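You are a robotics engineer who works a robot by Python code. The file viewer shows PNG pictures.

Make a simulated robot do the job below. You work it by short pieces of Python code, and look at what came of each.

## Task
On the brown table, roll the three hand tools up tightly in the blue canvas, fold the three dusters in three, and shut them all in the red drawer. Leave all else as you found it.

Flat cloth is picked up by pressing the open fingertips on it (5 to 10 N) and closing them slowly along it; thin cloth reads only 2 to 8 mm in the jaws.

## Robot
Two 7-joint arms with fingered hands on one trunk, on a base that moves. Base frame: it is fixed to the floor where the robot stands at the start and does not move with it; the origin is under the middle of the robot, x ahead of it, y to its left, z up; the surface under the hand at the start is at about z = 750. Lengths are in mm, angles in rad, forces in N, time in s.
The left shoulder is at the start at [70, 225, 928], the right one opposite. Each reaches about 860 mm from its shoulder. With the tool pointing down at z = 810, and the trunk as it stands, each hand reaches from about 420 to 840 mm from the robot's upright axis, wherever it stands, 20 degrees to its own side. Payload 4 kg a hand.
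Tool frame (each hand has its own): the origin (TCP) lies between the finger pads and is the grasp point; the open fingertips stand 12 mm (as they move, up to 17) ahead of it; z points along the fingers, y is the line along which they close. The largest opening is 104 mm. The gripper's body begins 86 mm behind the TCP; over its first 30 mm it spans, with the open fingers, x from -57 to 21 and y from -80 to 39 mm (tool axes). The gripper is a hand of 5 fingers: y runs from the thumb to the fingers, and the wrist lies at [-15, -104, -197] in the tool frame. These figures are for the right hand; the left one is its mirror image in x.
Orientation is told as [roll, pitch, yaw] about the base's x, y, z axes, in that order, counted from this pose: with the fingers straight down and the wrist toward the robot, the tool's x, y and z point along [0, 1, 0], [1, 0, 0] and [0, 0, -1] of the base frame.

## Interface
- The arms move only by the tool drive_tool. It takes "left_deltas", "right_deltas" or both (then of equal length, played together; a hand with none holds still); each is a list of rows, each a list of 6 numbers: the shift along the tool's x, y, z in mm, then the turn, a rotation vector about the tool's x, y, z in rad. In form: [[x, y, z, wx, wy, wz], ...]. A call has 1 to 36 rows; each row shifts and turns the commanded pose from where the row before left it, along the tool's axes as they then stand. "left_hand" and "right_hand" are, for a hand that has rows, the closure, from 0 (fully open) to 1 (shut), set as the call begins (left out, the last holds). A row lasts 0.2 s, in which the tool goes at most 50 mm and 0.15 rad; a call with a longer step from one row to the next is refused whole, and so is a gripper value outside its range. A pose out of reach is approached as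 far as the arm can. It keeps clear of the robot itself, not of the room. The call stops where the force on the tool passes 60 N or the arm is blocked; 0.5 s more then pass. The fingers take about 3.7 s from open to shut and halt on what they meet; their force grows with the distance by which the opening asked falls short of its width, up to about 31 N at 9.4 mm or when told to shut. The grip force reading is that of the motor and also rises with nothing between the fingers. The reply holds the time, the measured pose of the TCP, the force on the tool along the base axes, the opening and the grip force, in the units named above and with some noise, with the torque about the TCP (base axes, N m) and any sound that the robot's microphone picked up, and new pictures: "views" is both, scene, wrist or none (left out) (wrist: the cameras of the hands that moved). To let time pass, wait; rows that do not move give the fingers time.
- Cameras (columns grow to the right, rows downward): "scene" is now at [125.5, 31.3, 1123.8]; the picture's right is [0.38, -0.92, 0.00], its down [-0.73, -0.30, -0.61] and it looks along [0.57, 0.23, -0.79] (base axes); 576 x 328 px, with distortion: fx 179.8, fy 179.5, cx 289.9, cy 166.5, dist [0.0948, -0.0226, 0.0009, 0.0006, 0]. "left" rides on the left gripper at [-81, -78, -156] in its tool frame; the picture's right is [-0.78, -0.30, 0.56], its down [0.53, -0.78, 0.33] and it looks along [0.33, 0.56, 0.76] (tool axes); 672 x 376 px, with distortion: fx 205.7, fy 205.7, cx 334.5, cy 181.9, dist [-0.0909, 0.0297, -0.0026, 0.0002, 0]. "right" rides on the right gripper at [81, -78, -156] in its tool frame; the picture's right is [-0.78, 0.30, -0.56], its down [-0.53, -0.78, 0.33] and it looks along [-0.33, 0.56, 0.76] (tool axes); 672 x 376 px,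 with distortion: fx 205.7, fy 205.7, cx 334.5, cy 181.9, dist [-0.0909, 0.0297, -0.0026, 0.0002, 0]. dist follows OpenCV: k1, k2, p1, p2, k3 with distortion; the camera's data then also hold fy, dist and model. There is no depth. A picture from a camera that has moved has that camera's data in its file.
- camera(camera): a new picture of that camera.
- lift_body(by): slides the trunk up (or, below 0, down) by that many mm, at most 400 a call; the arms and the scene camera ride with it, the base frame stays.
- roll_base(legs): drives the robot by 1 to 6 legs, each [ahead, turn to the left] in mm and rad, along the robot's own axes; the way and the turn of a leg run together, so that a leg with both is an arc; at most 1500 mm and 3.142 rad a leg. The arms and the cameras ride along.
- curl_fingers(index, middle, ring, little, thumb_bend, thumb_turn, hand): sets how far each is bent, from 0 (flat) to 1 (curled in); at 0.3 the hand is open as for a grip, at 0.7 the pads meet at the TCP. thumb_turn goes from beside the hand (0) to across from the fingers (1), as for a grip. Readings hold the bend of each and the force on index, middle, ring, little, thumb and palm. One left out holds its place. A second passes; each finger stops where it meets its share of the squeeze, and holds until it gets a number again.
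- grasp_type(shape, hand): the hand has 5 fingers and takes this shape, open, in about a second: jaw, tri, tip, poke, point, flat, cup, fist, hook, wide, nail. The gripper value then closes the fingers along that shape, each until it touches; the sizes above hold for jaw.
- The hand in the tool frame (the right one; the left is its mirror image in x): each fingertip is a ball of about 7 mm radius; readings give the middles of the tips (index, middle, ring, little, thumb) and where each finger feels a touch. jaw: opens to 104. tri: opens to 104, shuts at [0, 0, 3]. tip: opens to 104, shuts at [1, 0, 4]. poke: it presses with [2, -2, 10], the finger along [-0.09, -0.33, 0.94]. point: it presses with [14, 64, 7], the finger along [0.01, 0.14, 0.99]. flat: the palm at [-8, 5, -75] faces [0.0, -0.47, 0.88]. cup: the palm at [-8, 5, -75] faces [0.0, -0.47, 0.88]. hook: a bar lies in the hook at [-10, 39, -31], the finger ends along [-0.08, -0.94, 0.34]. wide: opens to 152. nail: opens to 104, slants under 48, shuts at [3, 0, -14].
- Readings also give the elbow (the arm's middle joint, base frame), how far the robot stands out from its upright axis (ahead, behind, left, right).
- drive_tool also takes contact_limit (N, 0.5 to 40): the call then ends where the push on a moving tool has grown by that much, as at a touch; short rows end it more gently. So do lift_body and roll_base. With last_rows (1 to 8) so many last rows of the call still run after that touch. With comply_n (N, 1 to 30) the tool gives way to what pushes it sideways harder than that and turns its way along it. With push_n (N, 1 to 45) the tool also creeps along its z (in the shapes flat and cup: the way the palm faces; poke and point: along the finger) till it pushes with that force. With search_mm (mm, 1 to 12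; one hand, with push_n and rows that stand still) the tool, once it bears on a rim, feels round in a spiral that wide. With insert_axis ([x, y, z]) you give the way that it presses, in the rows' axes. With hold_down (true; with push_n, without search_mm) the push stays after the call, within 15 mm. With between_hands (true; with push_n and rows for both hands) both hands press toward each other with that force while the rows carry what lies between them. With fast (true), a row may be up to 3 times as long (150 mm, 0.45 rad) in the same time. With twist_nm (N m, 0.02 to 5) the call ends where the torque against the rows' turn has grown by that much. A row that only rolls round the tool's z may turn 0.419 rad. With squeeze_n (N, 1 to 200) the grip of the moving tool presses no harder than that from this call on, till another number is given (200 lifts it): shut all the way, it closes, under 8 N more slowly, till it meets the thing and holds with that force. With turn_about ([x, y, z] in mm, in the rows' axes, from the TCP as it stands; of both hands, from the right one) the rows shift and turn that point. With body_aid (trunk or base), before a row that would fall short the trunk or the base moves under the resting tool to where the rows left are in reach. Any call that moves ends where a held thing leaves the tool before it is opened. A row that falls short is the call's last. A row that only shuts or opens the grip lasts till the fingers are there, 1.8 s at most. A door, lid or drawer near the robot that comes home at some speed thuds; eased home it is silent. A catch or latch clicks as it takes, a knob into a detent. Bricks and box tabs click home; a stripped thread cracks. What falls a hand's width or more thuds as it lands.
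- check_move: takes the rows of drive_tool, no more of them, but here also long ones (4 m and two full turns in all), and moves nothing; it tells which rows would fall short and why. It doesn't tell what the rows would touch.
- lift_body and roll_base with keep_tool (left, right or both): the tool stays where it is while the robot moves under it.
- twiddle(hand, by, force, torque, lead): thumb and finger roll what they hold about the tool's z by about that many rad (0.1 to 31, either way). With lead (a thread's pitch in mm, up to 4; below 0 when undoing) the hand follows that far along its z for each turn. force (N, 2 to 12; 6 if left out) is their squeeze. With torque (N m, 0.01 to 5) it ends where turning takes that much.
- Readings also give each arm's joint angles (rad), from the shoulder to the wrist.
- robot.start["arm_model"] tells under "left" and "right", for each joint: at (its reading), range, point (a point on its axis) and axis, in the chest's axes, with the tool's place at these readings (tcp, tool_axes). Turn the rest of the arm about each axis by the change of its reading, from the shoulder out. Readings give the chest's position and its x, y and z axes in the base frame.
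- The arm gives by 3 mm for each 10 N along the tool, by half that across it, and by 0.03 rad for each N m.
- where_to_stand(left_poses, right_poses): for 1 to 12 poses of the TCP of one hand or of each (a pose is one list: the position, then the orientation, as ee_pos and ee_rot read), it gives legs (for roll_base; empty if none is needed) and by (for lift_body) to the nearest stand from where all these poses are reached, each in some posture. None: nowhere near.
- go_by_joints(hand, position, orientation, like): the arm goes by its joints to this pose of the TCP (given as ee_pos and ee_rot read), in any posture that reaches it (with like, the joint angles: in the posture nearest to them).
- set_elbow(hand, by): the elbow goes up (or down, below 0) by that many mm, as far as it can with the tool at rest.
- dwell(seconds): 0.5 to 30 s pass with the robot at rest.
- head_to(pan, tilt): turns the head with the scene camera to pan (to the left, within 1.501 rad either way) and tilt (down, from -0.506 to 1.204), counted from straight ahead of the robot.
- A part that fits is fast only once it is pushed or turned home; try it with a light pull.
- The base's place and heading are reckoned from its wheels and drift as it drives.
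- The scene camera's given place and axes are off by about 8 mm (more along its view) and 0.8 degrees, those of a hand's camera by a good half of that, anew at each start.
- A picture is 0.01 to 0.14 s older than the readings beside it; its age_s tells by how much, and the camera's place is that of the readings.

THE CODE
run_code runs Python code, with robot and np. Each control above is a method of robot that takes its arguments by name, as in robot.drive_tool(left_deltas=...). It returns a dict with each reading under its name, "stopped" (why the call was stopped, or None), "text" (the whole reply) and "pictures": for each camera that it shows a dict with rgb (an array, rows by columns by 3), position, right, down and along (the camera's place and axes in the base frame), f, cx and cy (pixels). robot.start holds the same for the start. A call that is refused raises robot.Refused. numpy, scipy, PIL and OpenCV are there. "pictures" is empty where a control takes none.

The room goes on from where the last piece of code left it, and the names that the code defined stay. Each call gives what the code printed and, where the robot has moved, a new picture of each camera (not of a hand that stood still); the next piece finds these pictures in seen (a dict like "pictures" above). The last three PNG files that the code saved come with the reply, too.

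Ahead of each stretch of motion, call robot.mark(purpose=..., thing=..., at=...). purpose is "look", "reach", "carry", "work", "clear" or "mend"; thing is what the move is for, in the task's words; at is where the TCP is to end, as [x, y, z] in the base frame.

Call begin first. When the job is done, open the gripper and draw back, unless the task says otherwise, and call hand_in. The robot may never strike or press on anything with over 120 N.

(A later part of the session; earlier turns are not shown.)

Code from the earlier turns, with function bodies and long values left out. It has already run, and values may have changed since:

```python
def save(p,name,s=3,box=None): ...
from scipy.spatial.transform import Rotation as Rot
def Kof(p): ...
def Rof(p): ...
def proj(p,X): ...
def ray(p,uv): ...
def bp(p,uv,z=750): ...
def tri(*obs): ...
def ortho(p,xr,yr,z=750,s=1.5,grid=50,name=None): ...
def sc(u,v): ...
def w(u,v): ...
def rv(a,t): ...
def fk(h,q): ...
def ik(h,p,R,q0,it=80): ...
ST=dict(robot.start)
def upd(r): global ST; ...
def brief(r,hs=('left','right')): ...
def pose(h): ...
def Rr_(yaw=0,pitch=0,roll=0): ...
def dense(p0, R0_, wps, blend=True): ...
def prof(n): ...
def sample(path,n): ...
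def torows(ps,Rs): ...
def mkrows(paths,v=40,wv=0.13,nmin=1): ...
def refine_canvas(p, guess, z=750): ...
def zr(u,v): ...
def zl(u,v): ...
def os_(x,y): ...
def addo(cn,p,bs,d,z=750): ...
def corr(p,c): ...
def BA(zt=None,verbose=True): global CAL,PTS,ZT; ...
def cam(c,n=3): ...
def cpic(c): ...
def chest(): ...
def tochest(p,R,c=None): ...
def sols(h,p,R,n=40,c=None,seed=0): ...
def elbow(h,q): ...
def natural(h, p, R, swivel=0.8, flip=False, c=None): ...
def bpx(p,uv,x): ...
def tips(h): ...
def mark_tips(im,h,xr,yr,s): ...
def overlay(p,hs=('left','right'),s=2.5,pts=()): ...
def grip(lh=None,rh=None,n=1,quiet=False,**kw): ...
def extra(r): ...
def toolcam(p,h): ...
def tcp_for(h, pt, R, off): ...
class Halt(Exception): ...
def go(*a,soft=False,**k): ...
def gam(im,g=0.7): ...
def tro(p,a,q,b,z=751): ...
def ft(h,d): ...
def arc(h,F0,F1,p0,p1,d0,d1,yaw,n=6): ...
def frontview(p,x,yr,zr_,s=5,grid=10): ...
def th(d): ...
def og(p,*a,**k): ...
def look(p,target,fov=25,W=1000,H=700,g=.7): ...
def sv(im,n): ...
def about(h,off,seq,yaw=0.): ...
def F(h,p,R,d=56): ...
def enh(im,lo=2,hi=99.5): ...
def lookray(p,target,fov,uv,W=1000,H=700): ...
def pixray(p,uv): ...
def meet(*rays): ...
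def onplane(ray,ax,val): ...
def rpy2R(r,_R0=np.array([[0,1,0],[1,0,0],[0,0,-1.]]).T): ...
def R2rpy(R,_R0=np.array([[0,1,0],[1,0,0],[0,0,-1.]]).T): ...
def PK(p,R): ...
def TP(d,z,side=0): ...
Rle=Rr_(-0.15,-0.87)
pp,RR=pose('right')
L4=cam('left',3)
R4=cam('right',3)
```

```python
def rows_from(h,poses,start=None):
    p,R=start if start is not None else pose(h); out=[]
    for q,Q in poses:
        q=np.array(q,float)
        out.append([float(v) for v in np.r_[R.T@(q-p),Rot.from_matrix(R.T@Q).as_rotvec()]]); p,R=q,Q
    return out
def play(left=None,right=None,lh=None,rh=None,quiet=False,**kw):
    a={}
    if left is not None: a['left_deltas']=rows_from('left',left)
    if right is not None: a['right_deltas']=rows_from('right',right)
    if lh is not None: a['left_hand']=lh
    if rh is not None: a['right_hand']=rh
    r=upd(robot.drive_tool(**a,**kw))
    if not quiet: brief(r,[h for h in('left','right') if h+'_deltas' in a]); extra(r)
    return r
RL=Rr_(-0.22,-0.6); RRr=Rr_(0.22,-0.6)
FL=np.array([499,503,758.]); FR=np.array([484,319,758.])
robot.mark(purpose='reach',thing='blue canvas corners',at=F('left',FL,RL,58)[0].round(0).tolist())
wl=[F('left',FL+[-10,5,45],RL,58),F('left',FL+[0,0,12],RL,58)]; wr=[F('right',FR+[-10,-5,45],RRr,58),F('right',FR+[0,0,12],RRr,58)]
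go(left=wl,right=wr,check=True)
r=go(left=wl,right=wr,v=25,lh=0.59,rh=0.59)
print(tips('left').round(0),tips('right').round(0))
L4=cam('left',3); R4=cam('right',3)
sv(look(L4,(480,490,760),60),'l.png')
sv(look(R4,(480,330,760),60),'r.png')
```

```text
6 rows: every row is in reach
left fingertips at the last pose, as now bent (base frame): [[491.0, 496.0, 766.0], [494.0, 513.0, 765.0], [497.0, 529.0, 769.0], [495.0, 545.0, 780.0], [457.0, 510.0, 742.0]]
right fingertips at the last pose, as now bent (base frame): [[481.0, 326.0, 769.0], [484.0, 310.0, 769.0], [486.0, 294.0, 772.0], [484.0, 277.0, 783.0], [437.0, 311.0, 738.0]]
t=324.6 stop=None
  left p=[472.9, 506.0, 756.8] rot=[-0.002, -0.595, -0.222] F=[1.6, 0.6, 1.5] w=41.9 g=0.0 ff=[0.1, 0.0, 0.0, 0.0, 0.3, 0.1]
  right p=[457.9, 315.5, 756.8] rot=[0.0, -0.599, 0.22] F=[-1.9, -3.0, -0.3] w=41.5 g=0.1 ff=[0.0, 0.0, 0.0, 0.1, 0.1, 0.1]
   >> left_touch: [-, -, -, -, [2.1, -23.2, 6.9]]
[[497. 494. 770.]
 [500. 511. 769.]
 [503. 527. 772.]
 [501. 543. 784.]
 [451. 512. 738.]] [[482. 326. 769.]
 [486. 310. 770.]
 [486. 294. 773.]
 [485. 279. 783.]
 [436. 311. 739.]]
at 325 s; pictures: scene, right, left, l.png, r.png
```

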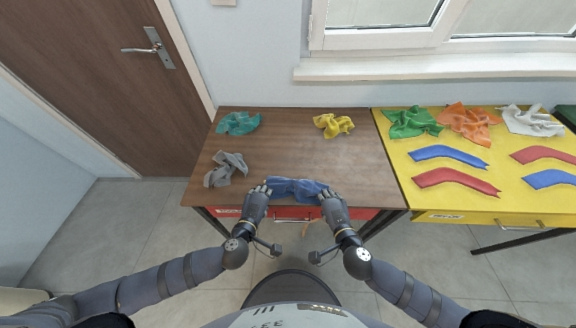

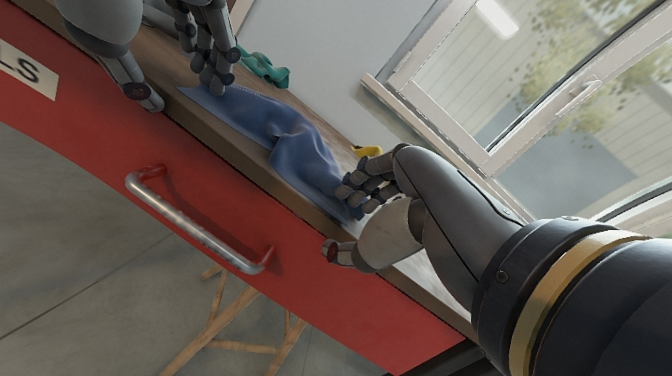

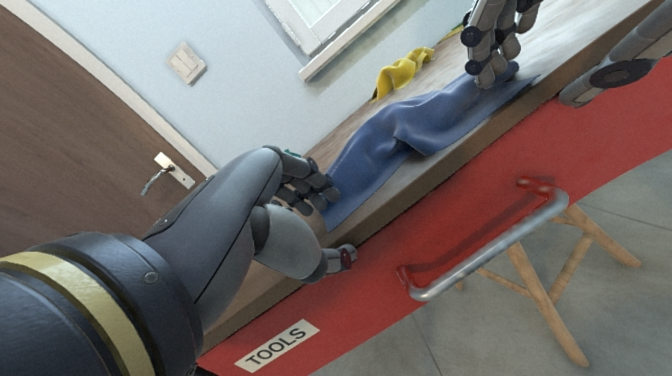

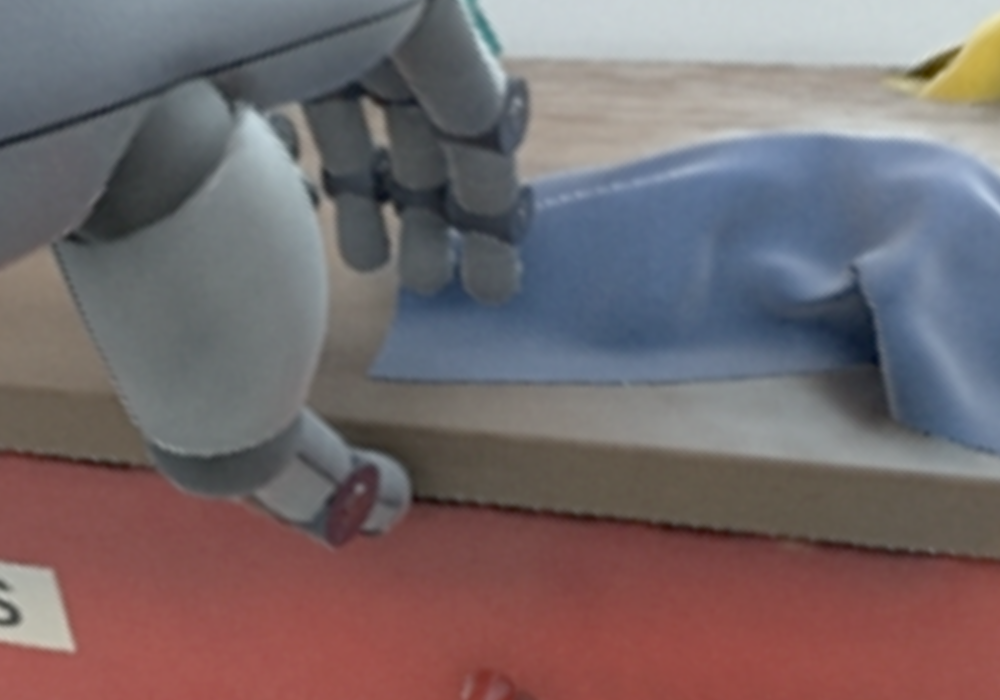

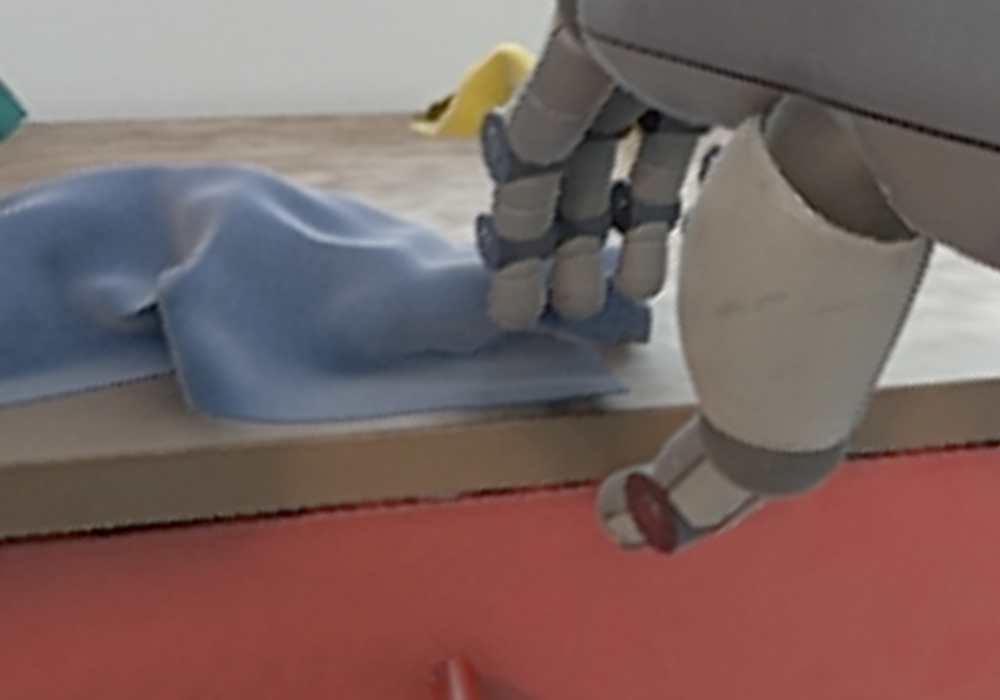

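```python
robot.mark(purpose='reach',thing='blue canvas corners',at=[453,517,753])
FL=np.array([496,503,757.2]); FR=np.array([479,319,757.2])
r=go(left=[F('left',FL,RL,57)],right=[F('right',FR,RRr,57)],v=6,quiet=True)
print(tips('left').round(0),tips('right').round(0),ST['left_contact_force'],ST['right_contact_force'])
FL2=np.array([459,517,757.2]); FR2=np.array([459,304,757.2])
pl=[];pr=[]
for i in range(1,12):
    d=max(57-5.6*i,15); s=(57-d)/42
    pl.append(F('left',FL+(FL2-FL)*s,RL,d)); pr.append(F('right',FR+(FR2-FR)*min(1,s*1.3),RRr,d))
r=play(left=pl,right=pr,lh=1.0,rh=1.0,squeeze_n=14)
print(tips('left').round(0),tips('right').round(0))
L4=cam('left',3); R4=cam('right',3)
sv(look(L4,(460,490,760),60),'l.png')
sv(look(R4,(460,330,760),60),'r.png')
```

```text
[[494. 495. 758.]
 [497. 512. 758.]
 [500. 527. 761.]
 [498. 544. 773.]
 [449. 512. 726.]] [[477. 327. 757.]
 [481. 310. 758.]
 [481. 294. 761.]
 [480. 279. 771.]
 [431. 311. 727.]] [1.6, -0.2, 0.1] [-2.4, -2.5, 0.1]
t=328.4 stop=None
  left p=[449.3, 515.9, 757.6] rot=[-0.002, -0.6, -0.222] F=[-0.1, 0.6, 2.8] w=0.0 g=13.8 ff=[0.0, 0.1, 0.0, 0.0, 0.0, 0.0]
  right p=[450.0, 303.3, 758.2] rot=[-0.003, -0.602, 0.222] F=[-1.5, -0.5, 3.2] w=0.0 g=13.7 ff=[0.1, 0.0, 0.0, 0.0, 0.0, 0.0]
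   >> left_mean force: [2.01, -0.79, 2.98]
   >> right_mean force: [-0.91, -0.13, 2.69]
[[453. 508. 756.]
 [460. 525. 759.]
 [458. 542. 761.]
 [453. 559. 768.]
 [448. 517. 755.]] [[451. 311. 756.]
 [460. 294. 757.]
 [456. 276. 758.]
 [454. 261. 769.]
 [450. 302. 753.]]
at 331 s; pictures: scene, right, left, l.png, r.png
```

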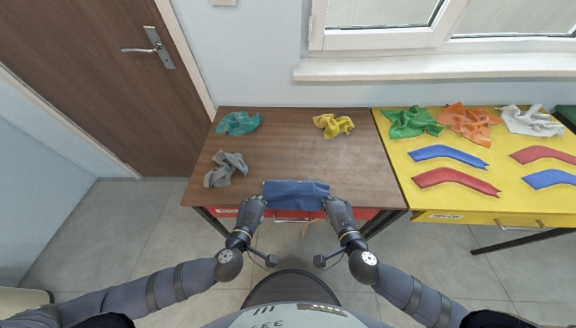

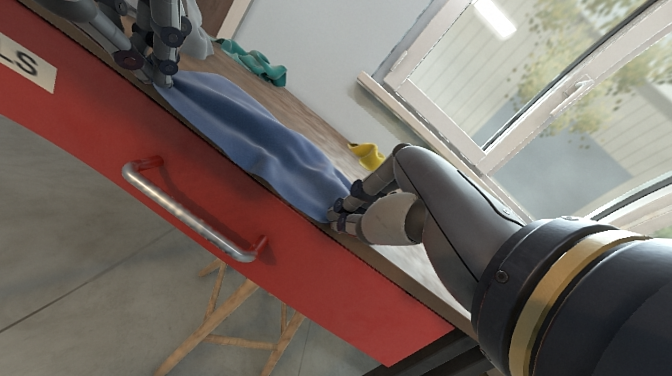

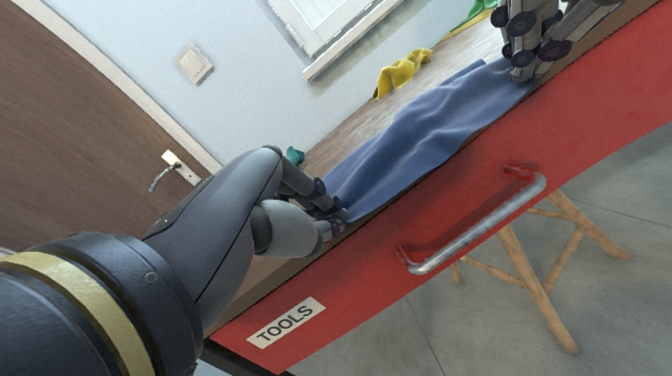

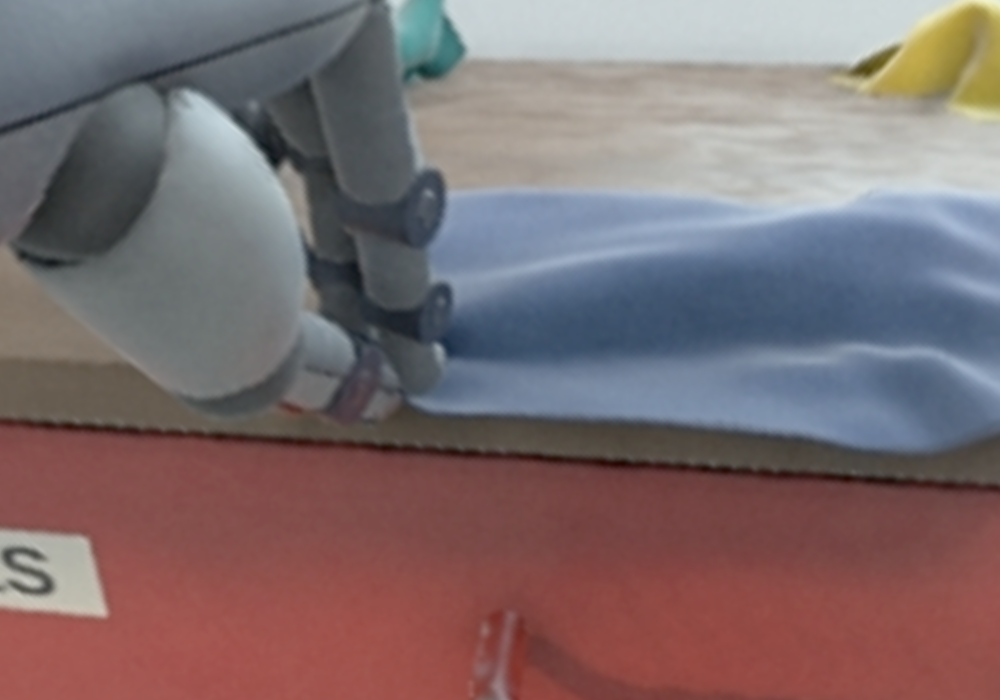

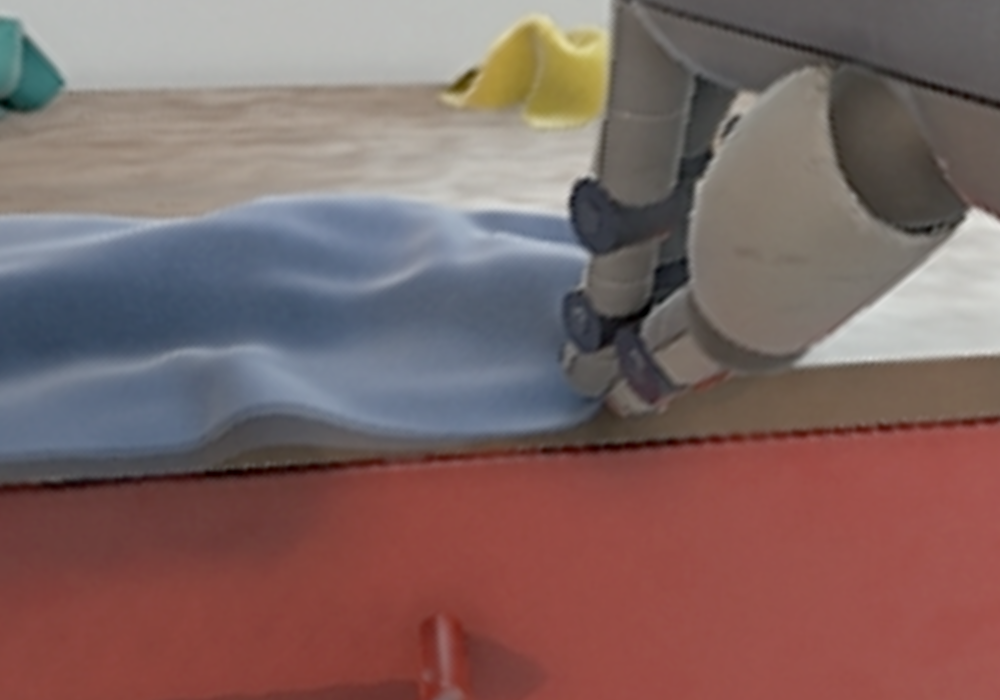

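```python
robot.mark(purpose='mend',thing='blue canvas',at=[570,523,872])
def both(pts,yl,yr,pitch,yaw=0.15):
    L=[];Rr=[]
    for i,(x,z) in enumerate(pts):
        p=pitch[i] if hasattr(pitch,'__len__') else pitch
        a=yl[i] if hasattr(yl,'__len__') else yl; b=yr[i] if hasattr(yr,'__len__') else yr
        L.append(((x,a,z),Rr_(-yaw,p))); Rr.append(((x,b,z),Rr_(yaw,p)))
    return dict(left=L,right=Rr)
r=go(**both([(458,790),(500,838),(565,862)],[519,522,523],[300,297,296],[-0.6,-0.55,-0.45]),v=18,soft=True)
L4=cam('left',3); R4=cam('right',3); S=cam('scene',3)
sv(look(L4,(540,410,790),90),'l.png')
sv(look(R4,(540,410,790),90),'r.png')
```

```text
t=334.3 stop=None
  left p=[565.9, 521.8, 860.4] rot=[0.0, -0.452, -0.147] F=[0.1, -1.9, 0.0] w=0.0 g=14.1 ff=[0.0, 0.0, 0.0, 0.0, 0.0, 0.0]
  right p=[566.0, 297.0, 859.5] rot=[0.004, -0.447, 0.147] F=[-1.7, 1.6, -0.9] w=0.0 g=14.4 ff=[0.0, 0.0, 0.0, 0.0, 0.0, 0.0]
at 335 s; pictures: scene, right, left, l.png, r.png
```

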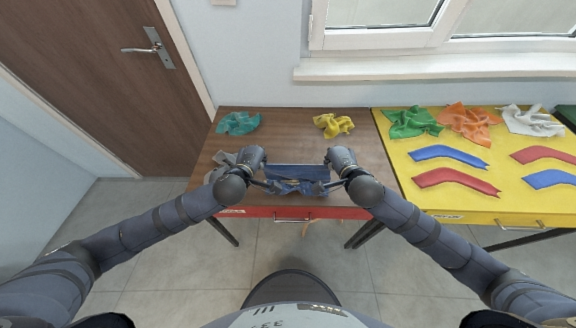

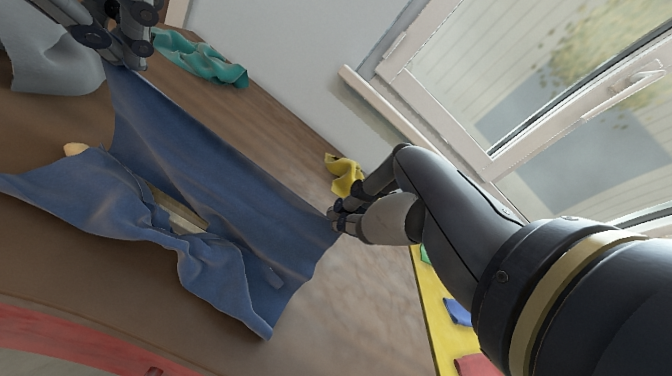

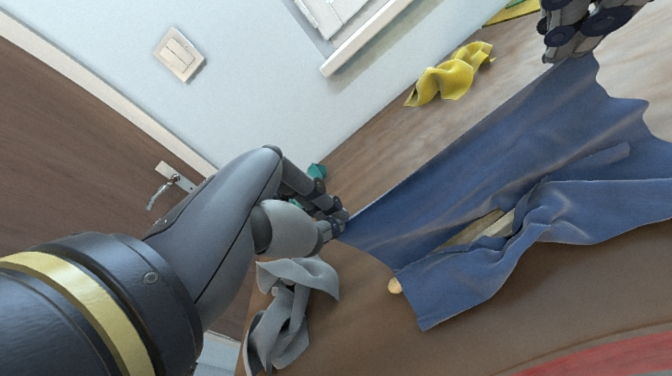

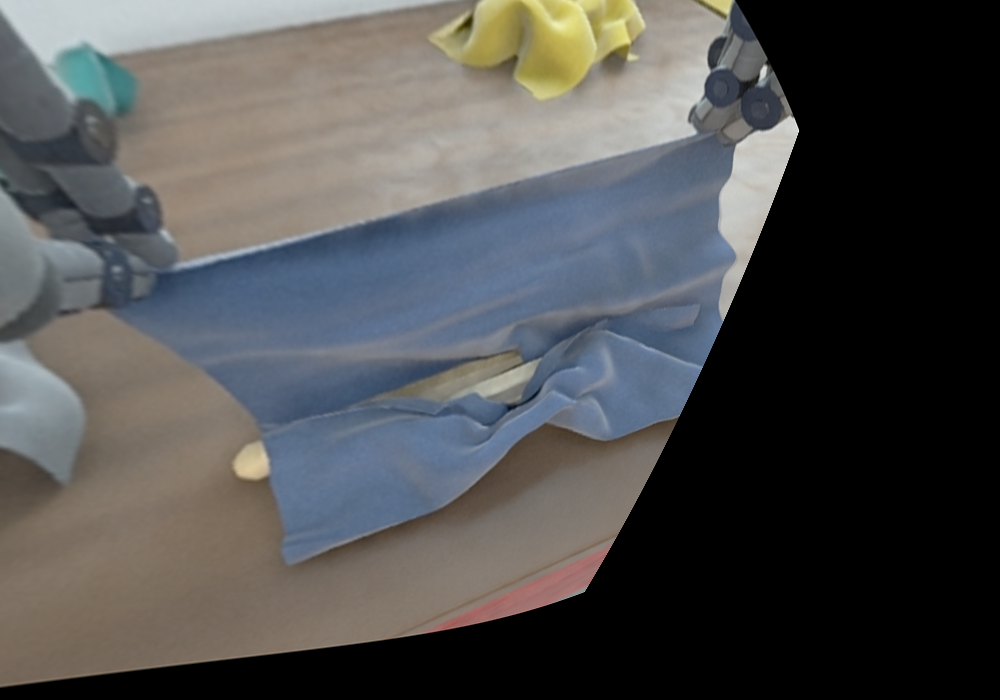

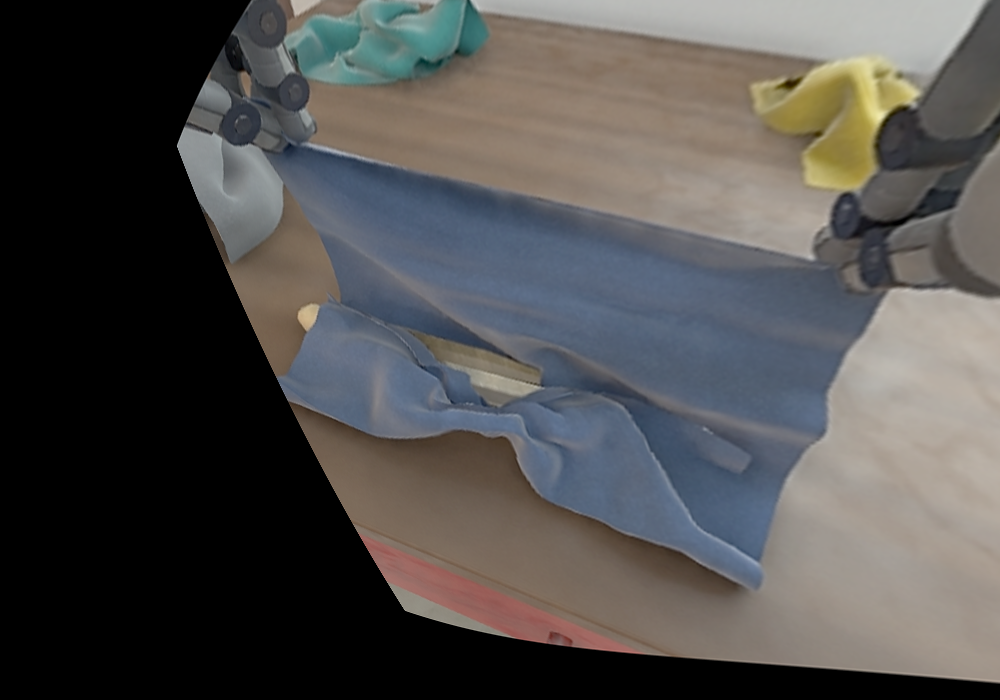

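```python
L4=cam('left',8); R4=cam('right',8)
sv(look(R4,(545,335,765),45,g=.55),'r.png')
sv(look(L4,(545,345,765),35,g=.55),'l.png')
sv(look(L4,(540,450,765),50,g=.55),'l2.png')
```

```text
at 335 s; pictures: r.png, l.png, l2.png
```

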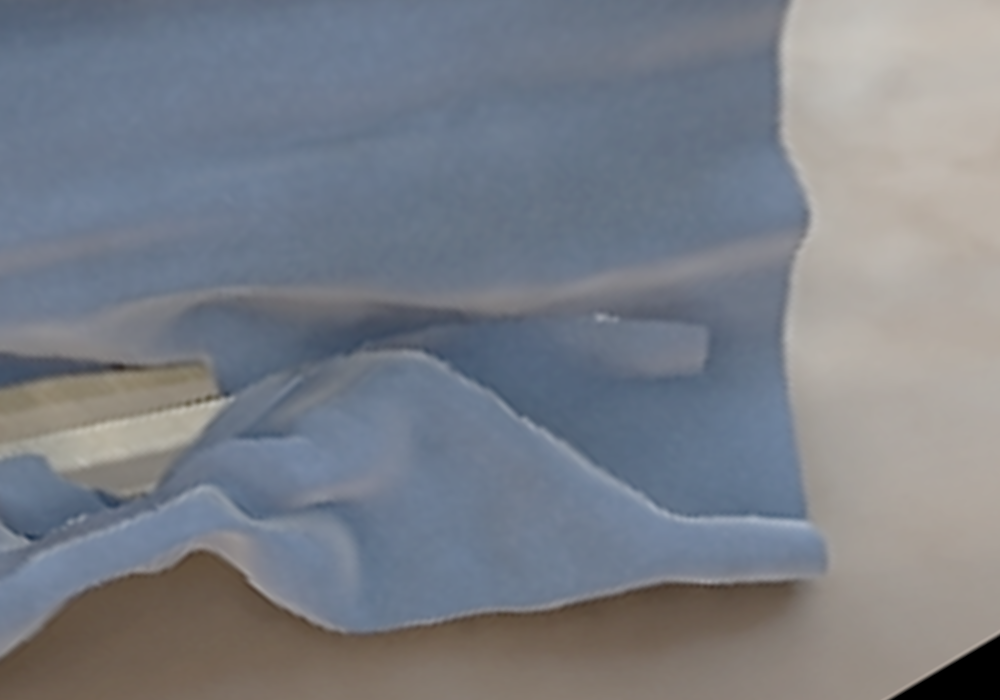

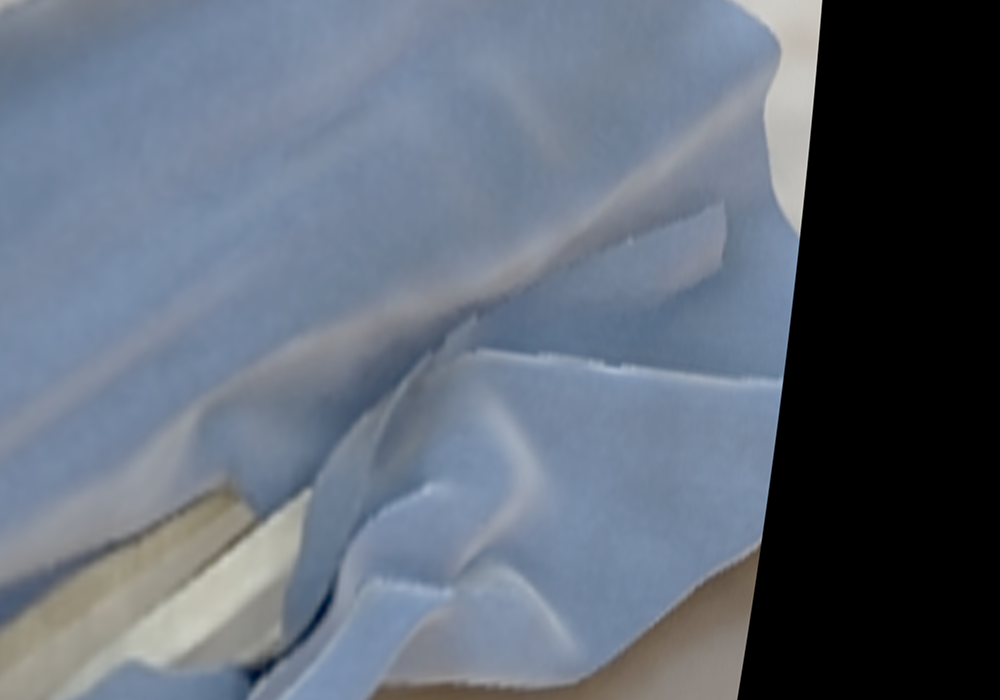

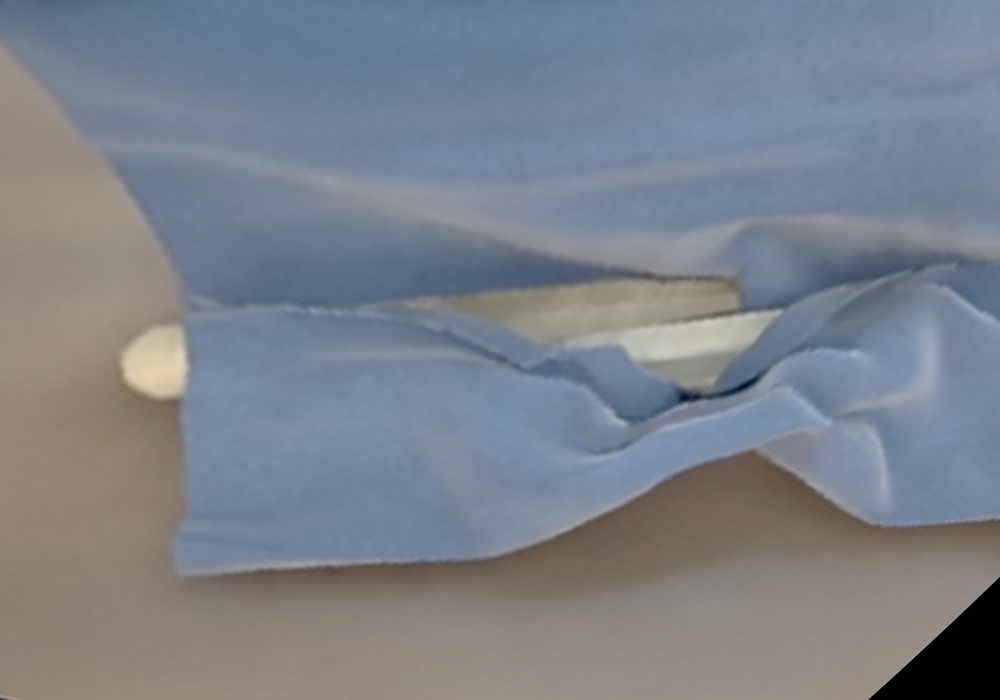

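```python
robot.mark(purpose='mend',thing='blue canvas',at=[705,523,930])
W=both([(640,835),(735,830),(735,870),(705,930)],523,296,-0.45)
go(**W,check=True)
r=go(**W,v=18,soft=True)
L4=cam('left',2); R4=cam('right',2); S=cam('scene',3)
sv(look(L4,(650,410,790),80),'l.png')
sv(look(R4,(650,410,790),80),'r.png')
```

```text
10 rows: every row is in reach
left fingertips at the last pose, as now bent (base frame): [[709.0, 516.0, 927.0], [714.0, 533.0, 929.0], [712.0, 550.0, 932.0], [707.0, 566.0, 941.0], [703.0, 526.0, 927.0]]
right fingertips at the last pose, as now bent (base frame): [[707.0, 303.0, 928.0], [714.0, 286.0, 928.0], [709.0, 269.0, 930.0], [707.0, 253.0, 942.0], [703.0, 294.0, 925.0]]
t=339.8 stop=None
  left p=[704.8, 522.5, 929.0] rot=[-0.002, -0.452, -0.155] F=[1.5, -3.4, -0.1] w=0.0 g=13.9 ff=[0.0, 0.0, 0.0, 0.0, 0.0, 0.1]
  right p=[704.6, 296.1, 930.2] rot=[0.004, -0.449, 0.147] F=[-1.2, 4.1, 0.3] w=0.0 g=14.4 ff=[0.1, 0.0, 0.1, 0.0, 0.0, 0.1]
at 341 s; pictures: scene, right, left, l.png, r.png
```

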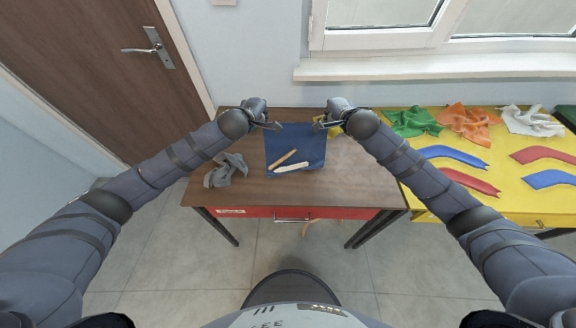

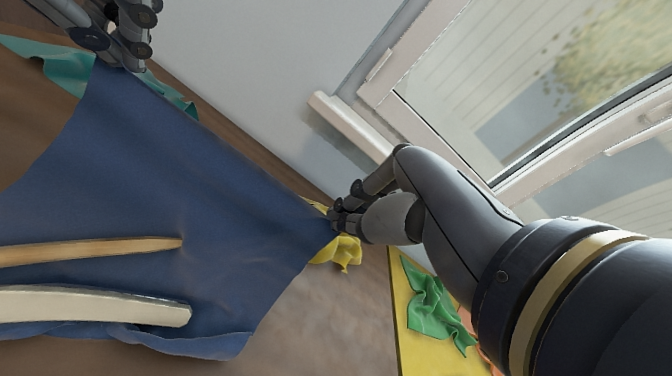

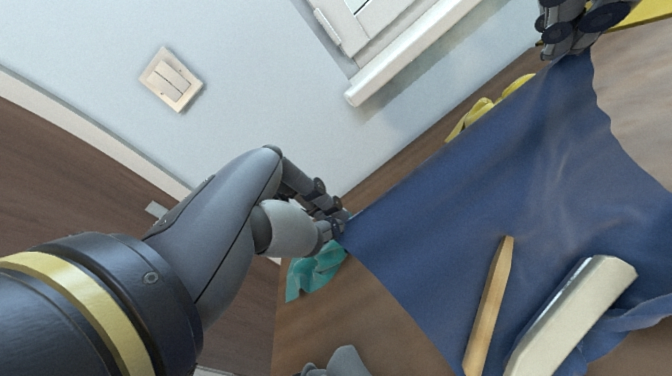

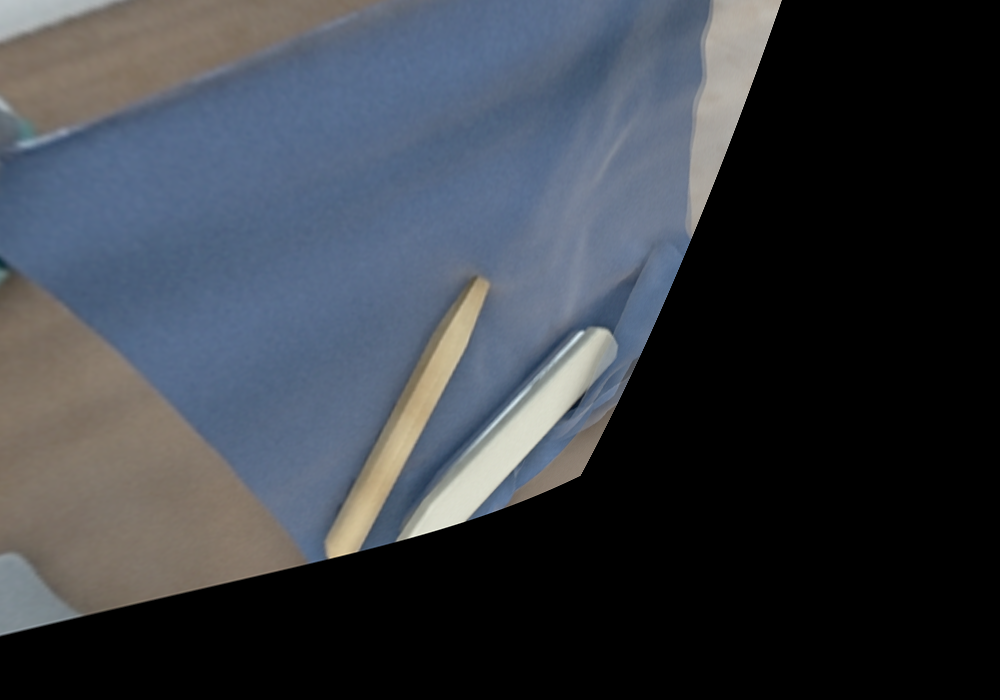

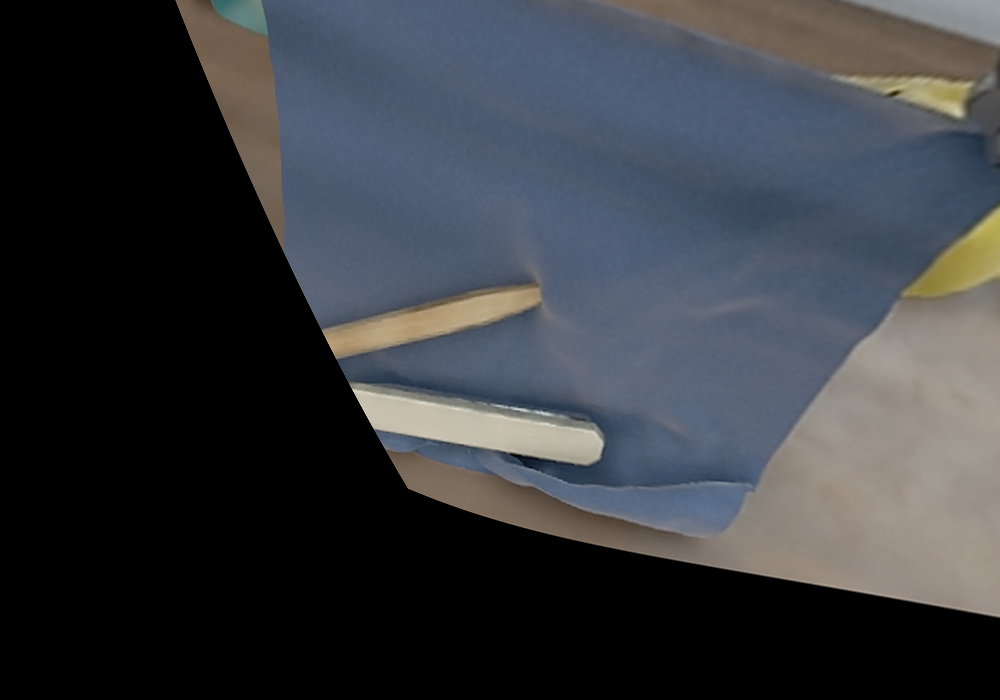

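```python
S=cam('scene',10); L4=cam('left',6); R4=cam('right',6)
sv(look(S,(640,410,780),32,g=.6),'s.png')
save(gam(R4['rgb'],.55),'r.png',4,(0,170,280,376))
save(gam(L4['rgb'],.55),'l.png',4,(420,180,672,376))
print('fid tip',tri((L4,(509,237)),(R4,(182,243))))
print('bone end',tri((L4,(620,262)),(R4,(192,315))))
```

```text
fid tip (array([678.1, 403.1, 802.9]), array([0., 0.]))
bone end (array([641.7, 348.8, 752.7]), array([1.7, 1.7]))
at 341 s; pictures: s.png, r.png, l.png
```

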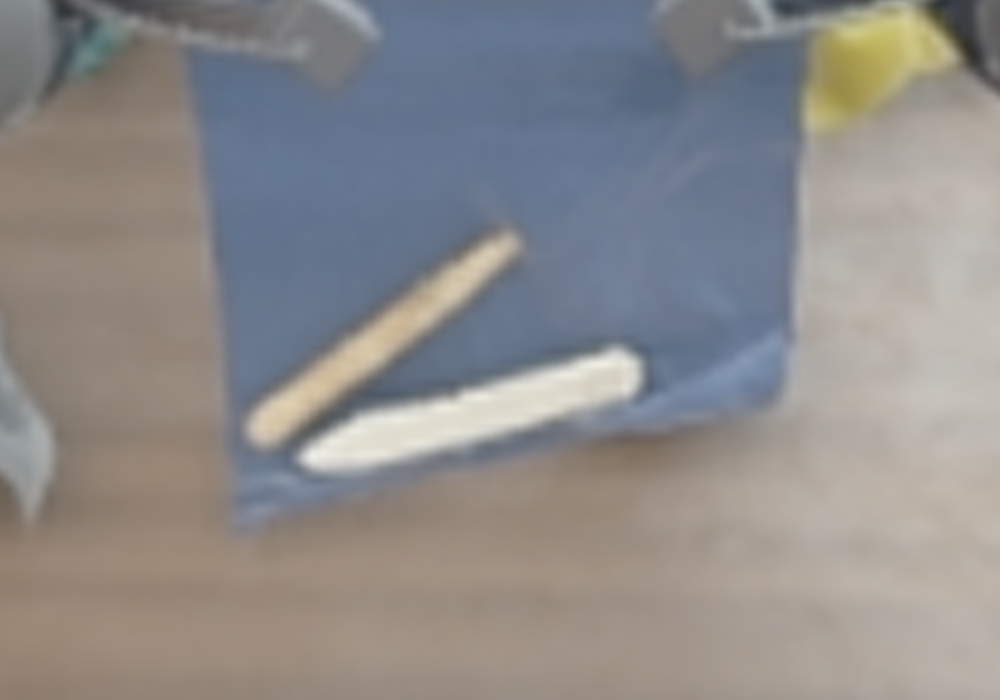

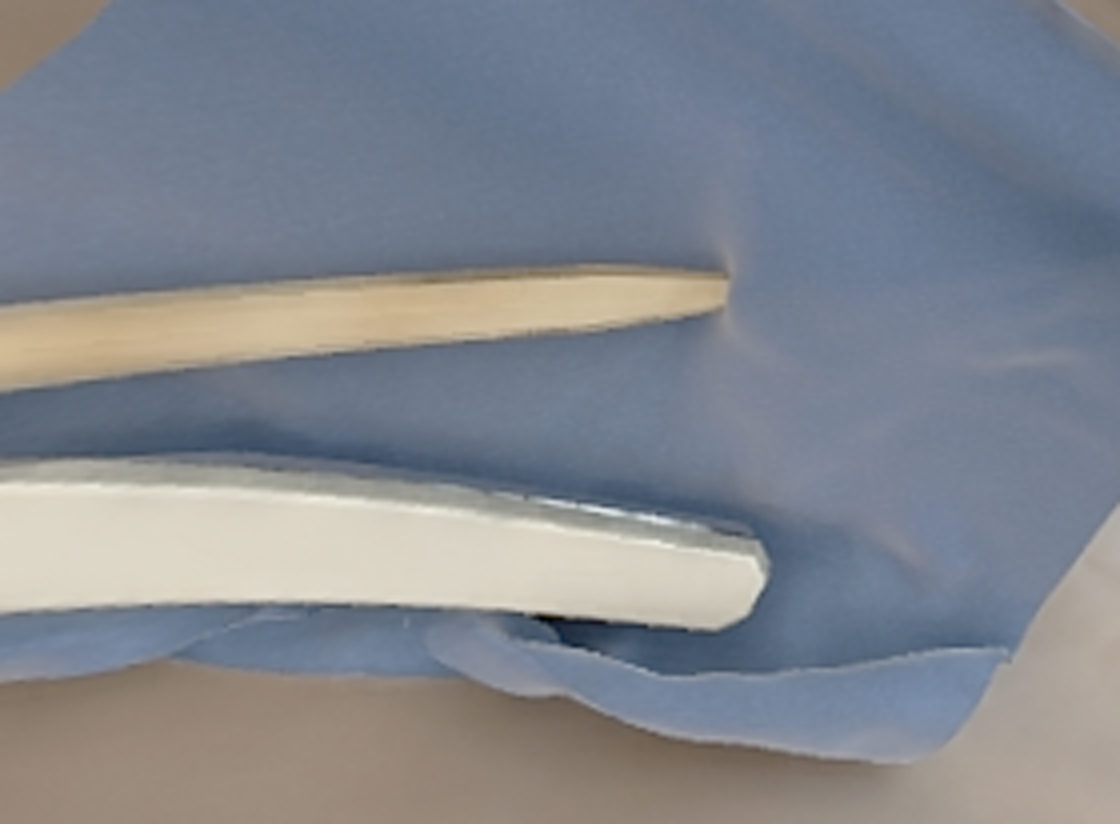

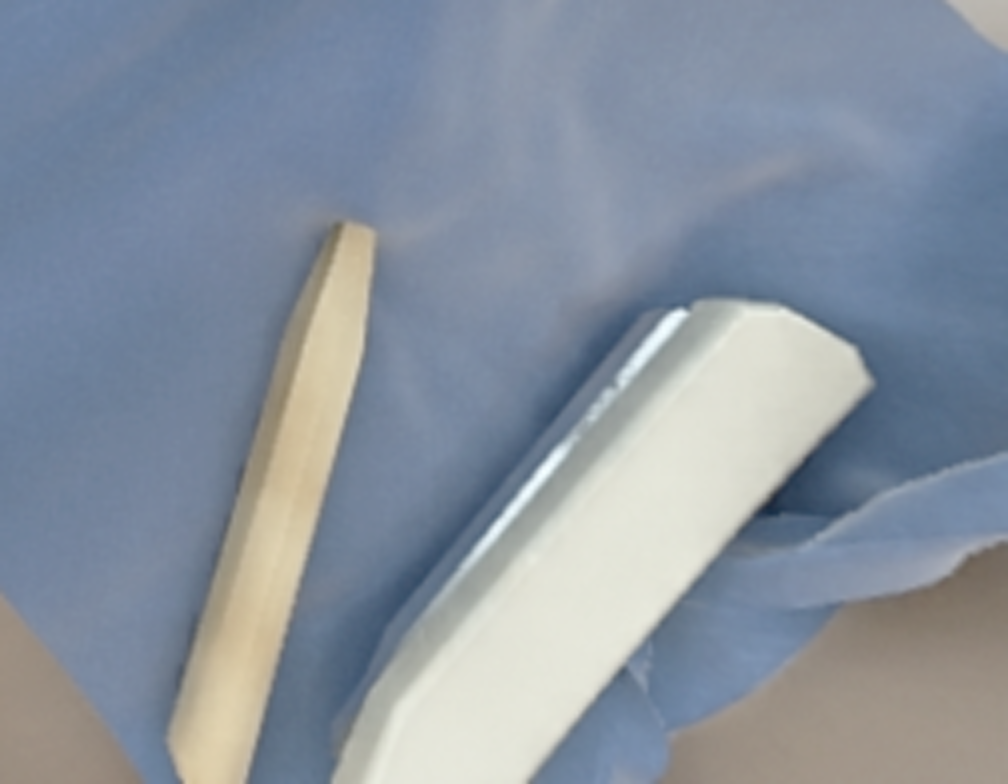

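```python
robot.mark(purpose='mend',thing='blue canvas',at=[690,523,960])
r=go(**both([(685,960)],522,297,-0.35),v=8,soft=True)
S=cam('scene',6); L4=cam('left',2); R4=cam('right',2)
sv(look(S,(630,410,790),36,g=.6),'s.png')
```

```text
t=342.5 stop=None
  left p=[685.9, 522.1, 960.5] rot=[0.005, -0.347, -0.15] F=[1.0, -3.3, -0.8] w=0.0 g=13.6 ff=[0.1, 0.0, 0.0, 0.0, 0.0, 0.0]
  right p=[684.4, 296.9, 959.7] rot=[-0.007, -0.351, 0.155] F=[-1.9, 0.9, -0.3] w=0.0 g=13.9 ff=[0.0, 0.0, 0.0, 0.0, 0.0, 0.0]
at 345 s; pictures: scene, right, left, s.png
```

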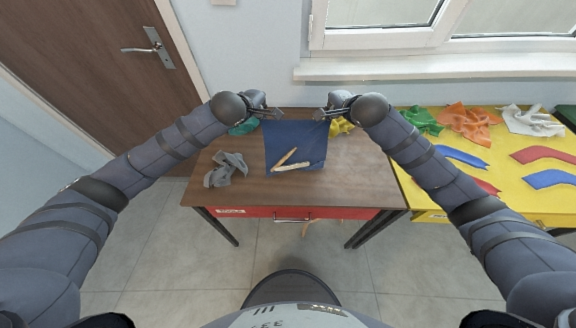

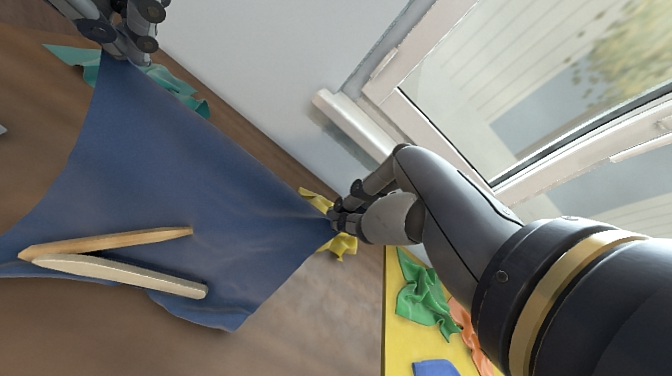

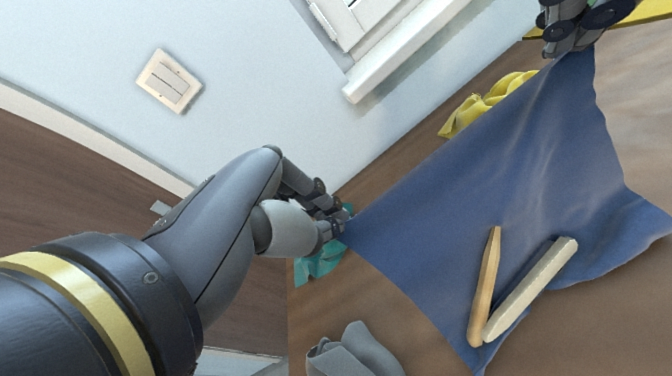

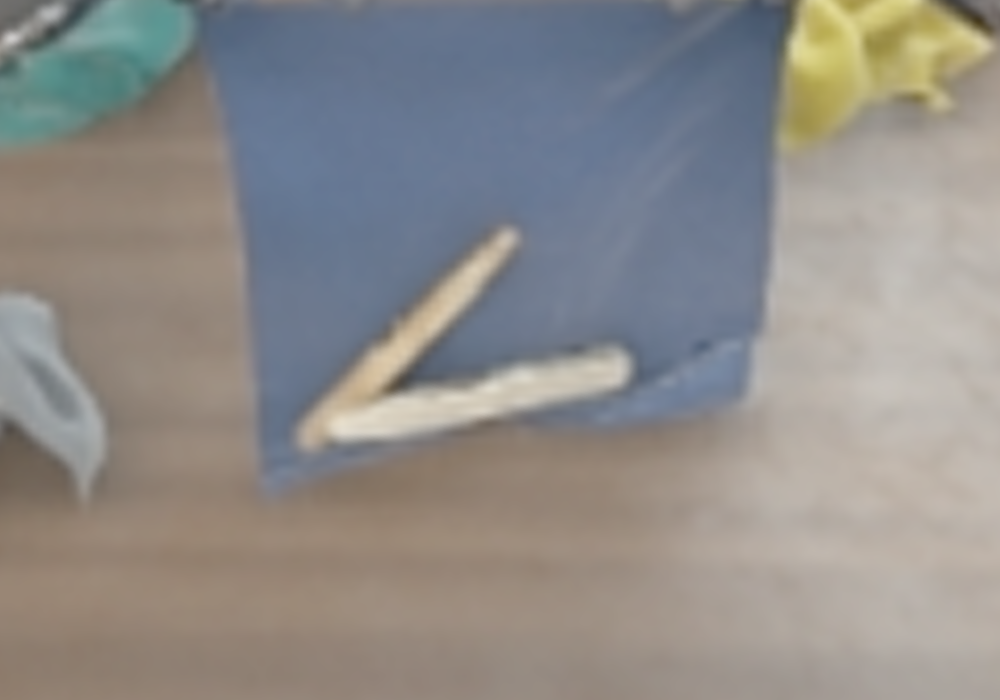

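```python
robot.mark(purpose='mend',thing='blue canvas',at=[670,522,1000])
r=go(**both([(668,995)],521,298,-0.3),v=7,soft=True)
S=cam('scene',4); L4=cam('left',1); R4=cam('right',1)
sv(look(S,(630,410,790),36,g=.6),'s.png')
```

```text
t=346.7 stop=None
  left p=[668.1, 521.5, 995.0] rot=[-0.002, -0.3, -0.148] F=[0.4, -1.6, -0.4] w=0.0 g=13.6 ff=[0.0, 0.1, 0.1, 0.0, 0.1, 0.1]
  right p=[668.6, 298.0, 995.1] rot=[0.002, -0.3, 0.152] F=[-0.1, 1.2, -0.9] w=0.0 g=13.9 ff=[0.0, 0.1, 0.1, 0.0, 0.0, 0.0]
at 349 s; pictures: scene, right, left, s.png
```

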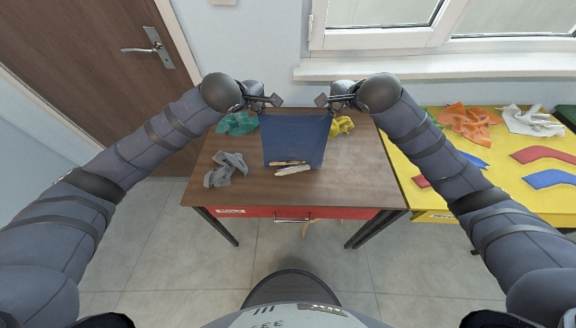

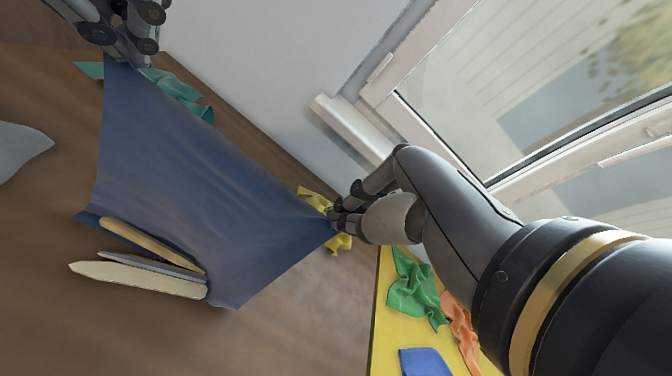

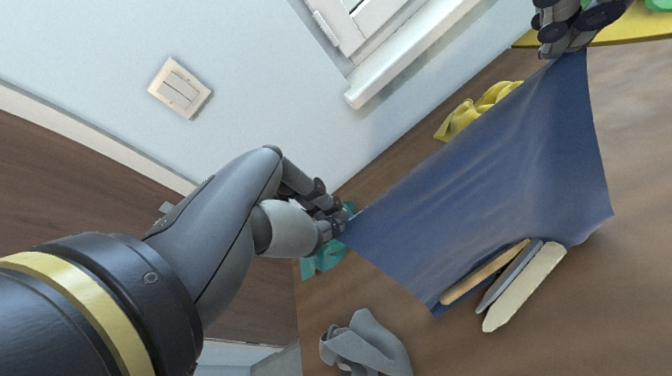

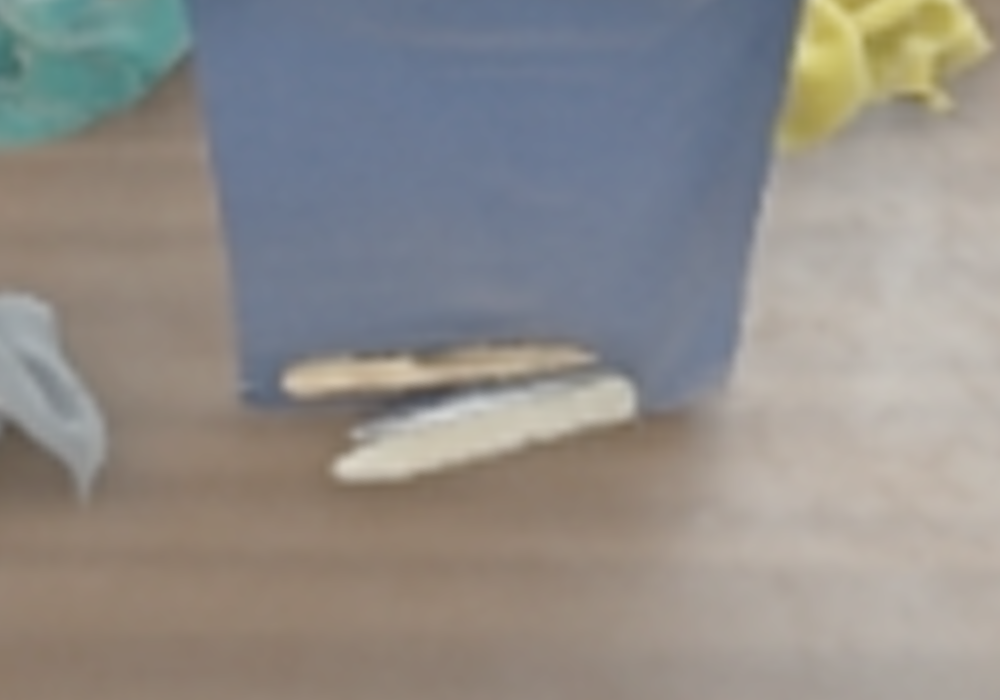

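```python
robot.mark(purpose='mend',thing='blue canvas',at=[760,288,1035])
r=go(**both([(700,1012),(735,1035)],521,298,-0.3),v=12,soft=True,quiet=True)
W=dict(left=[((762,289,1035),Rr_(-0.3,-0.3))],right=[((762,65,1035),Rr_(0.05,-0.3))])
go(**W,check=True)
S=cam('scene',4); L4=cam('left',1); R4=cam('right',1)
sv(look(S,(680,410,850),50,g=.6),'s.png')
```

```text
8 rows: every row is in reach
left fingertips at the last pose, as now bent (base frame): [[764.0, 281.0, 1031.0], [772.0, 298.0, 1033.0], [773.0, 314.0, 1037.0], [771.0, 330.0, 1046.0], [761.0, 292.0, 1032.0]]
right fingertips at the last pose, as now bent (base frame): [[765.0, 72.0, 1033.0], [770.0, 54.0, 1033.0], [764.0, 38.0, 1036.0], [762.0, 23.0, 1048.0], [760.0, 64.0, 1031.0]]
at 354 s; pictures: scene, right, left, s.png
```

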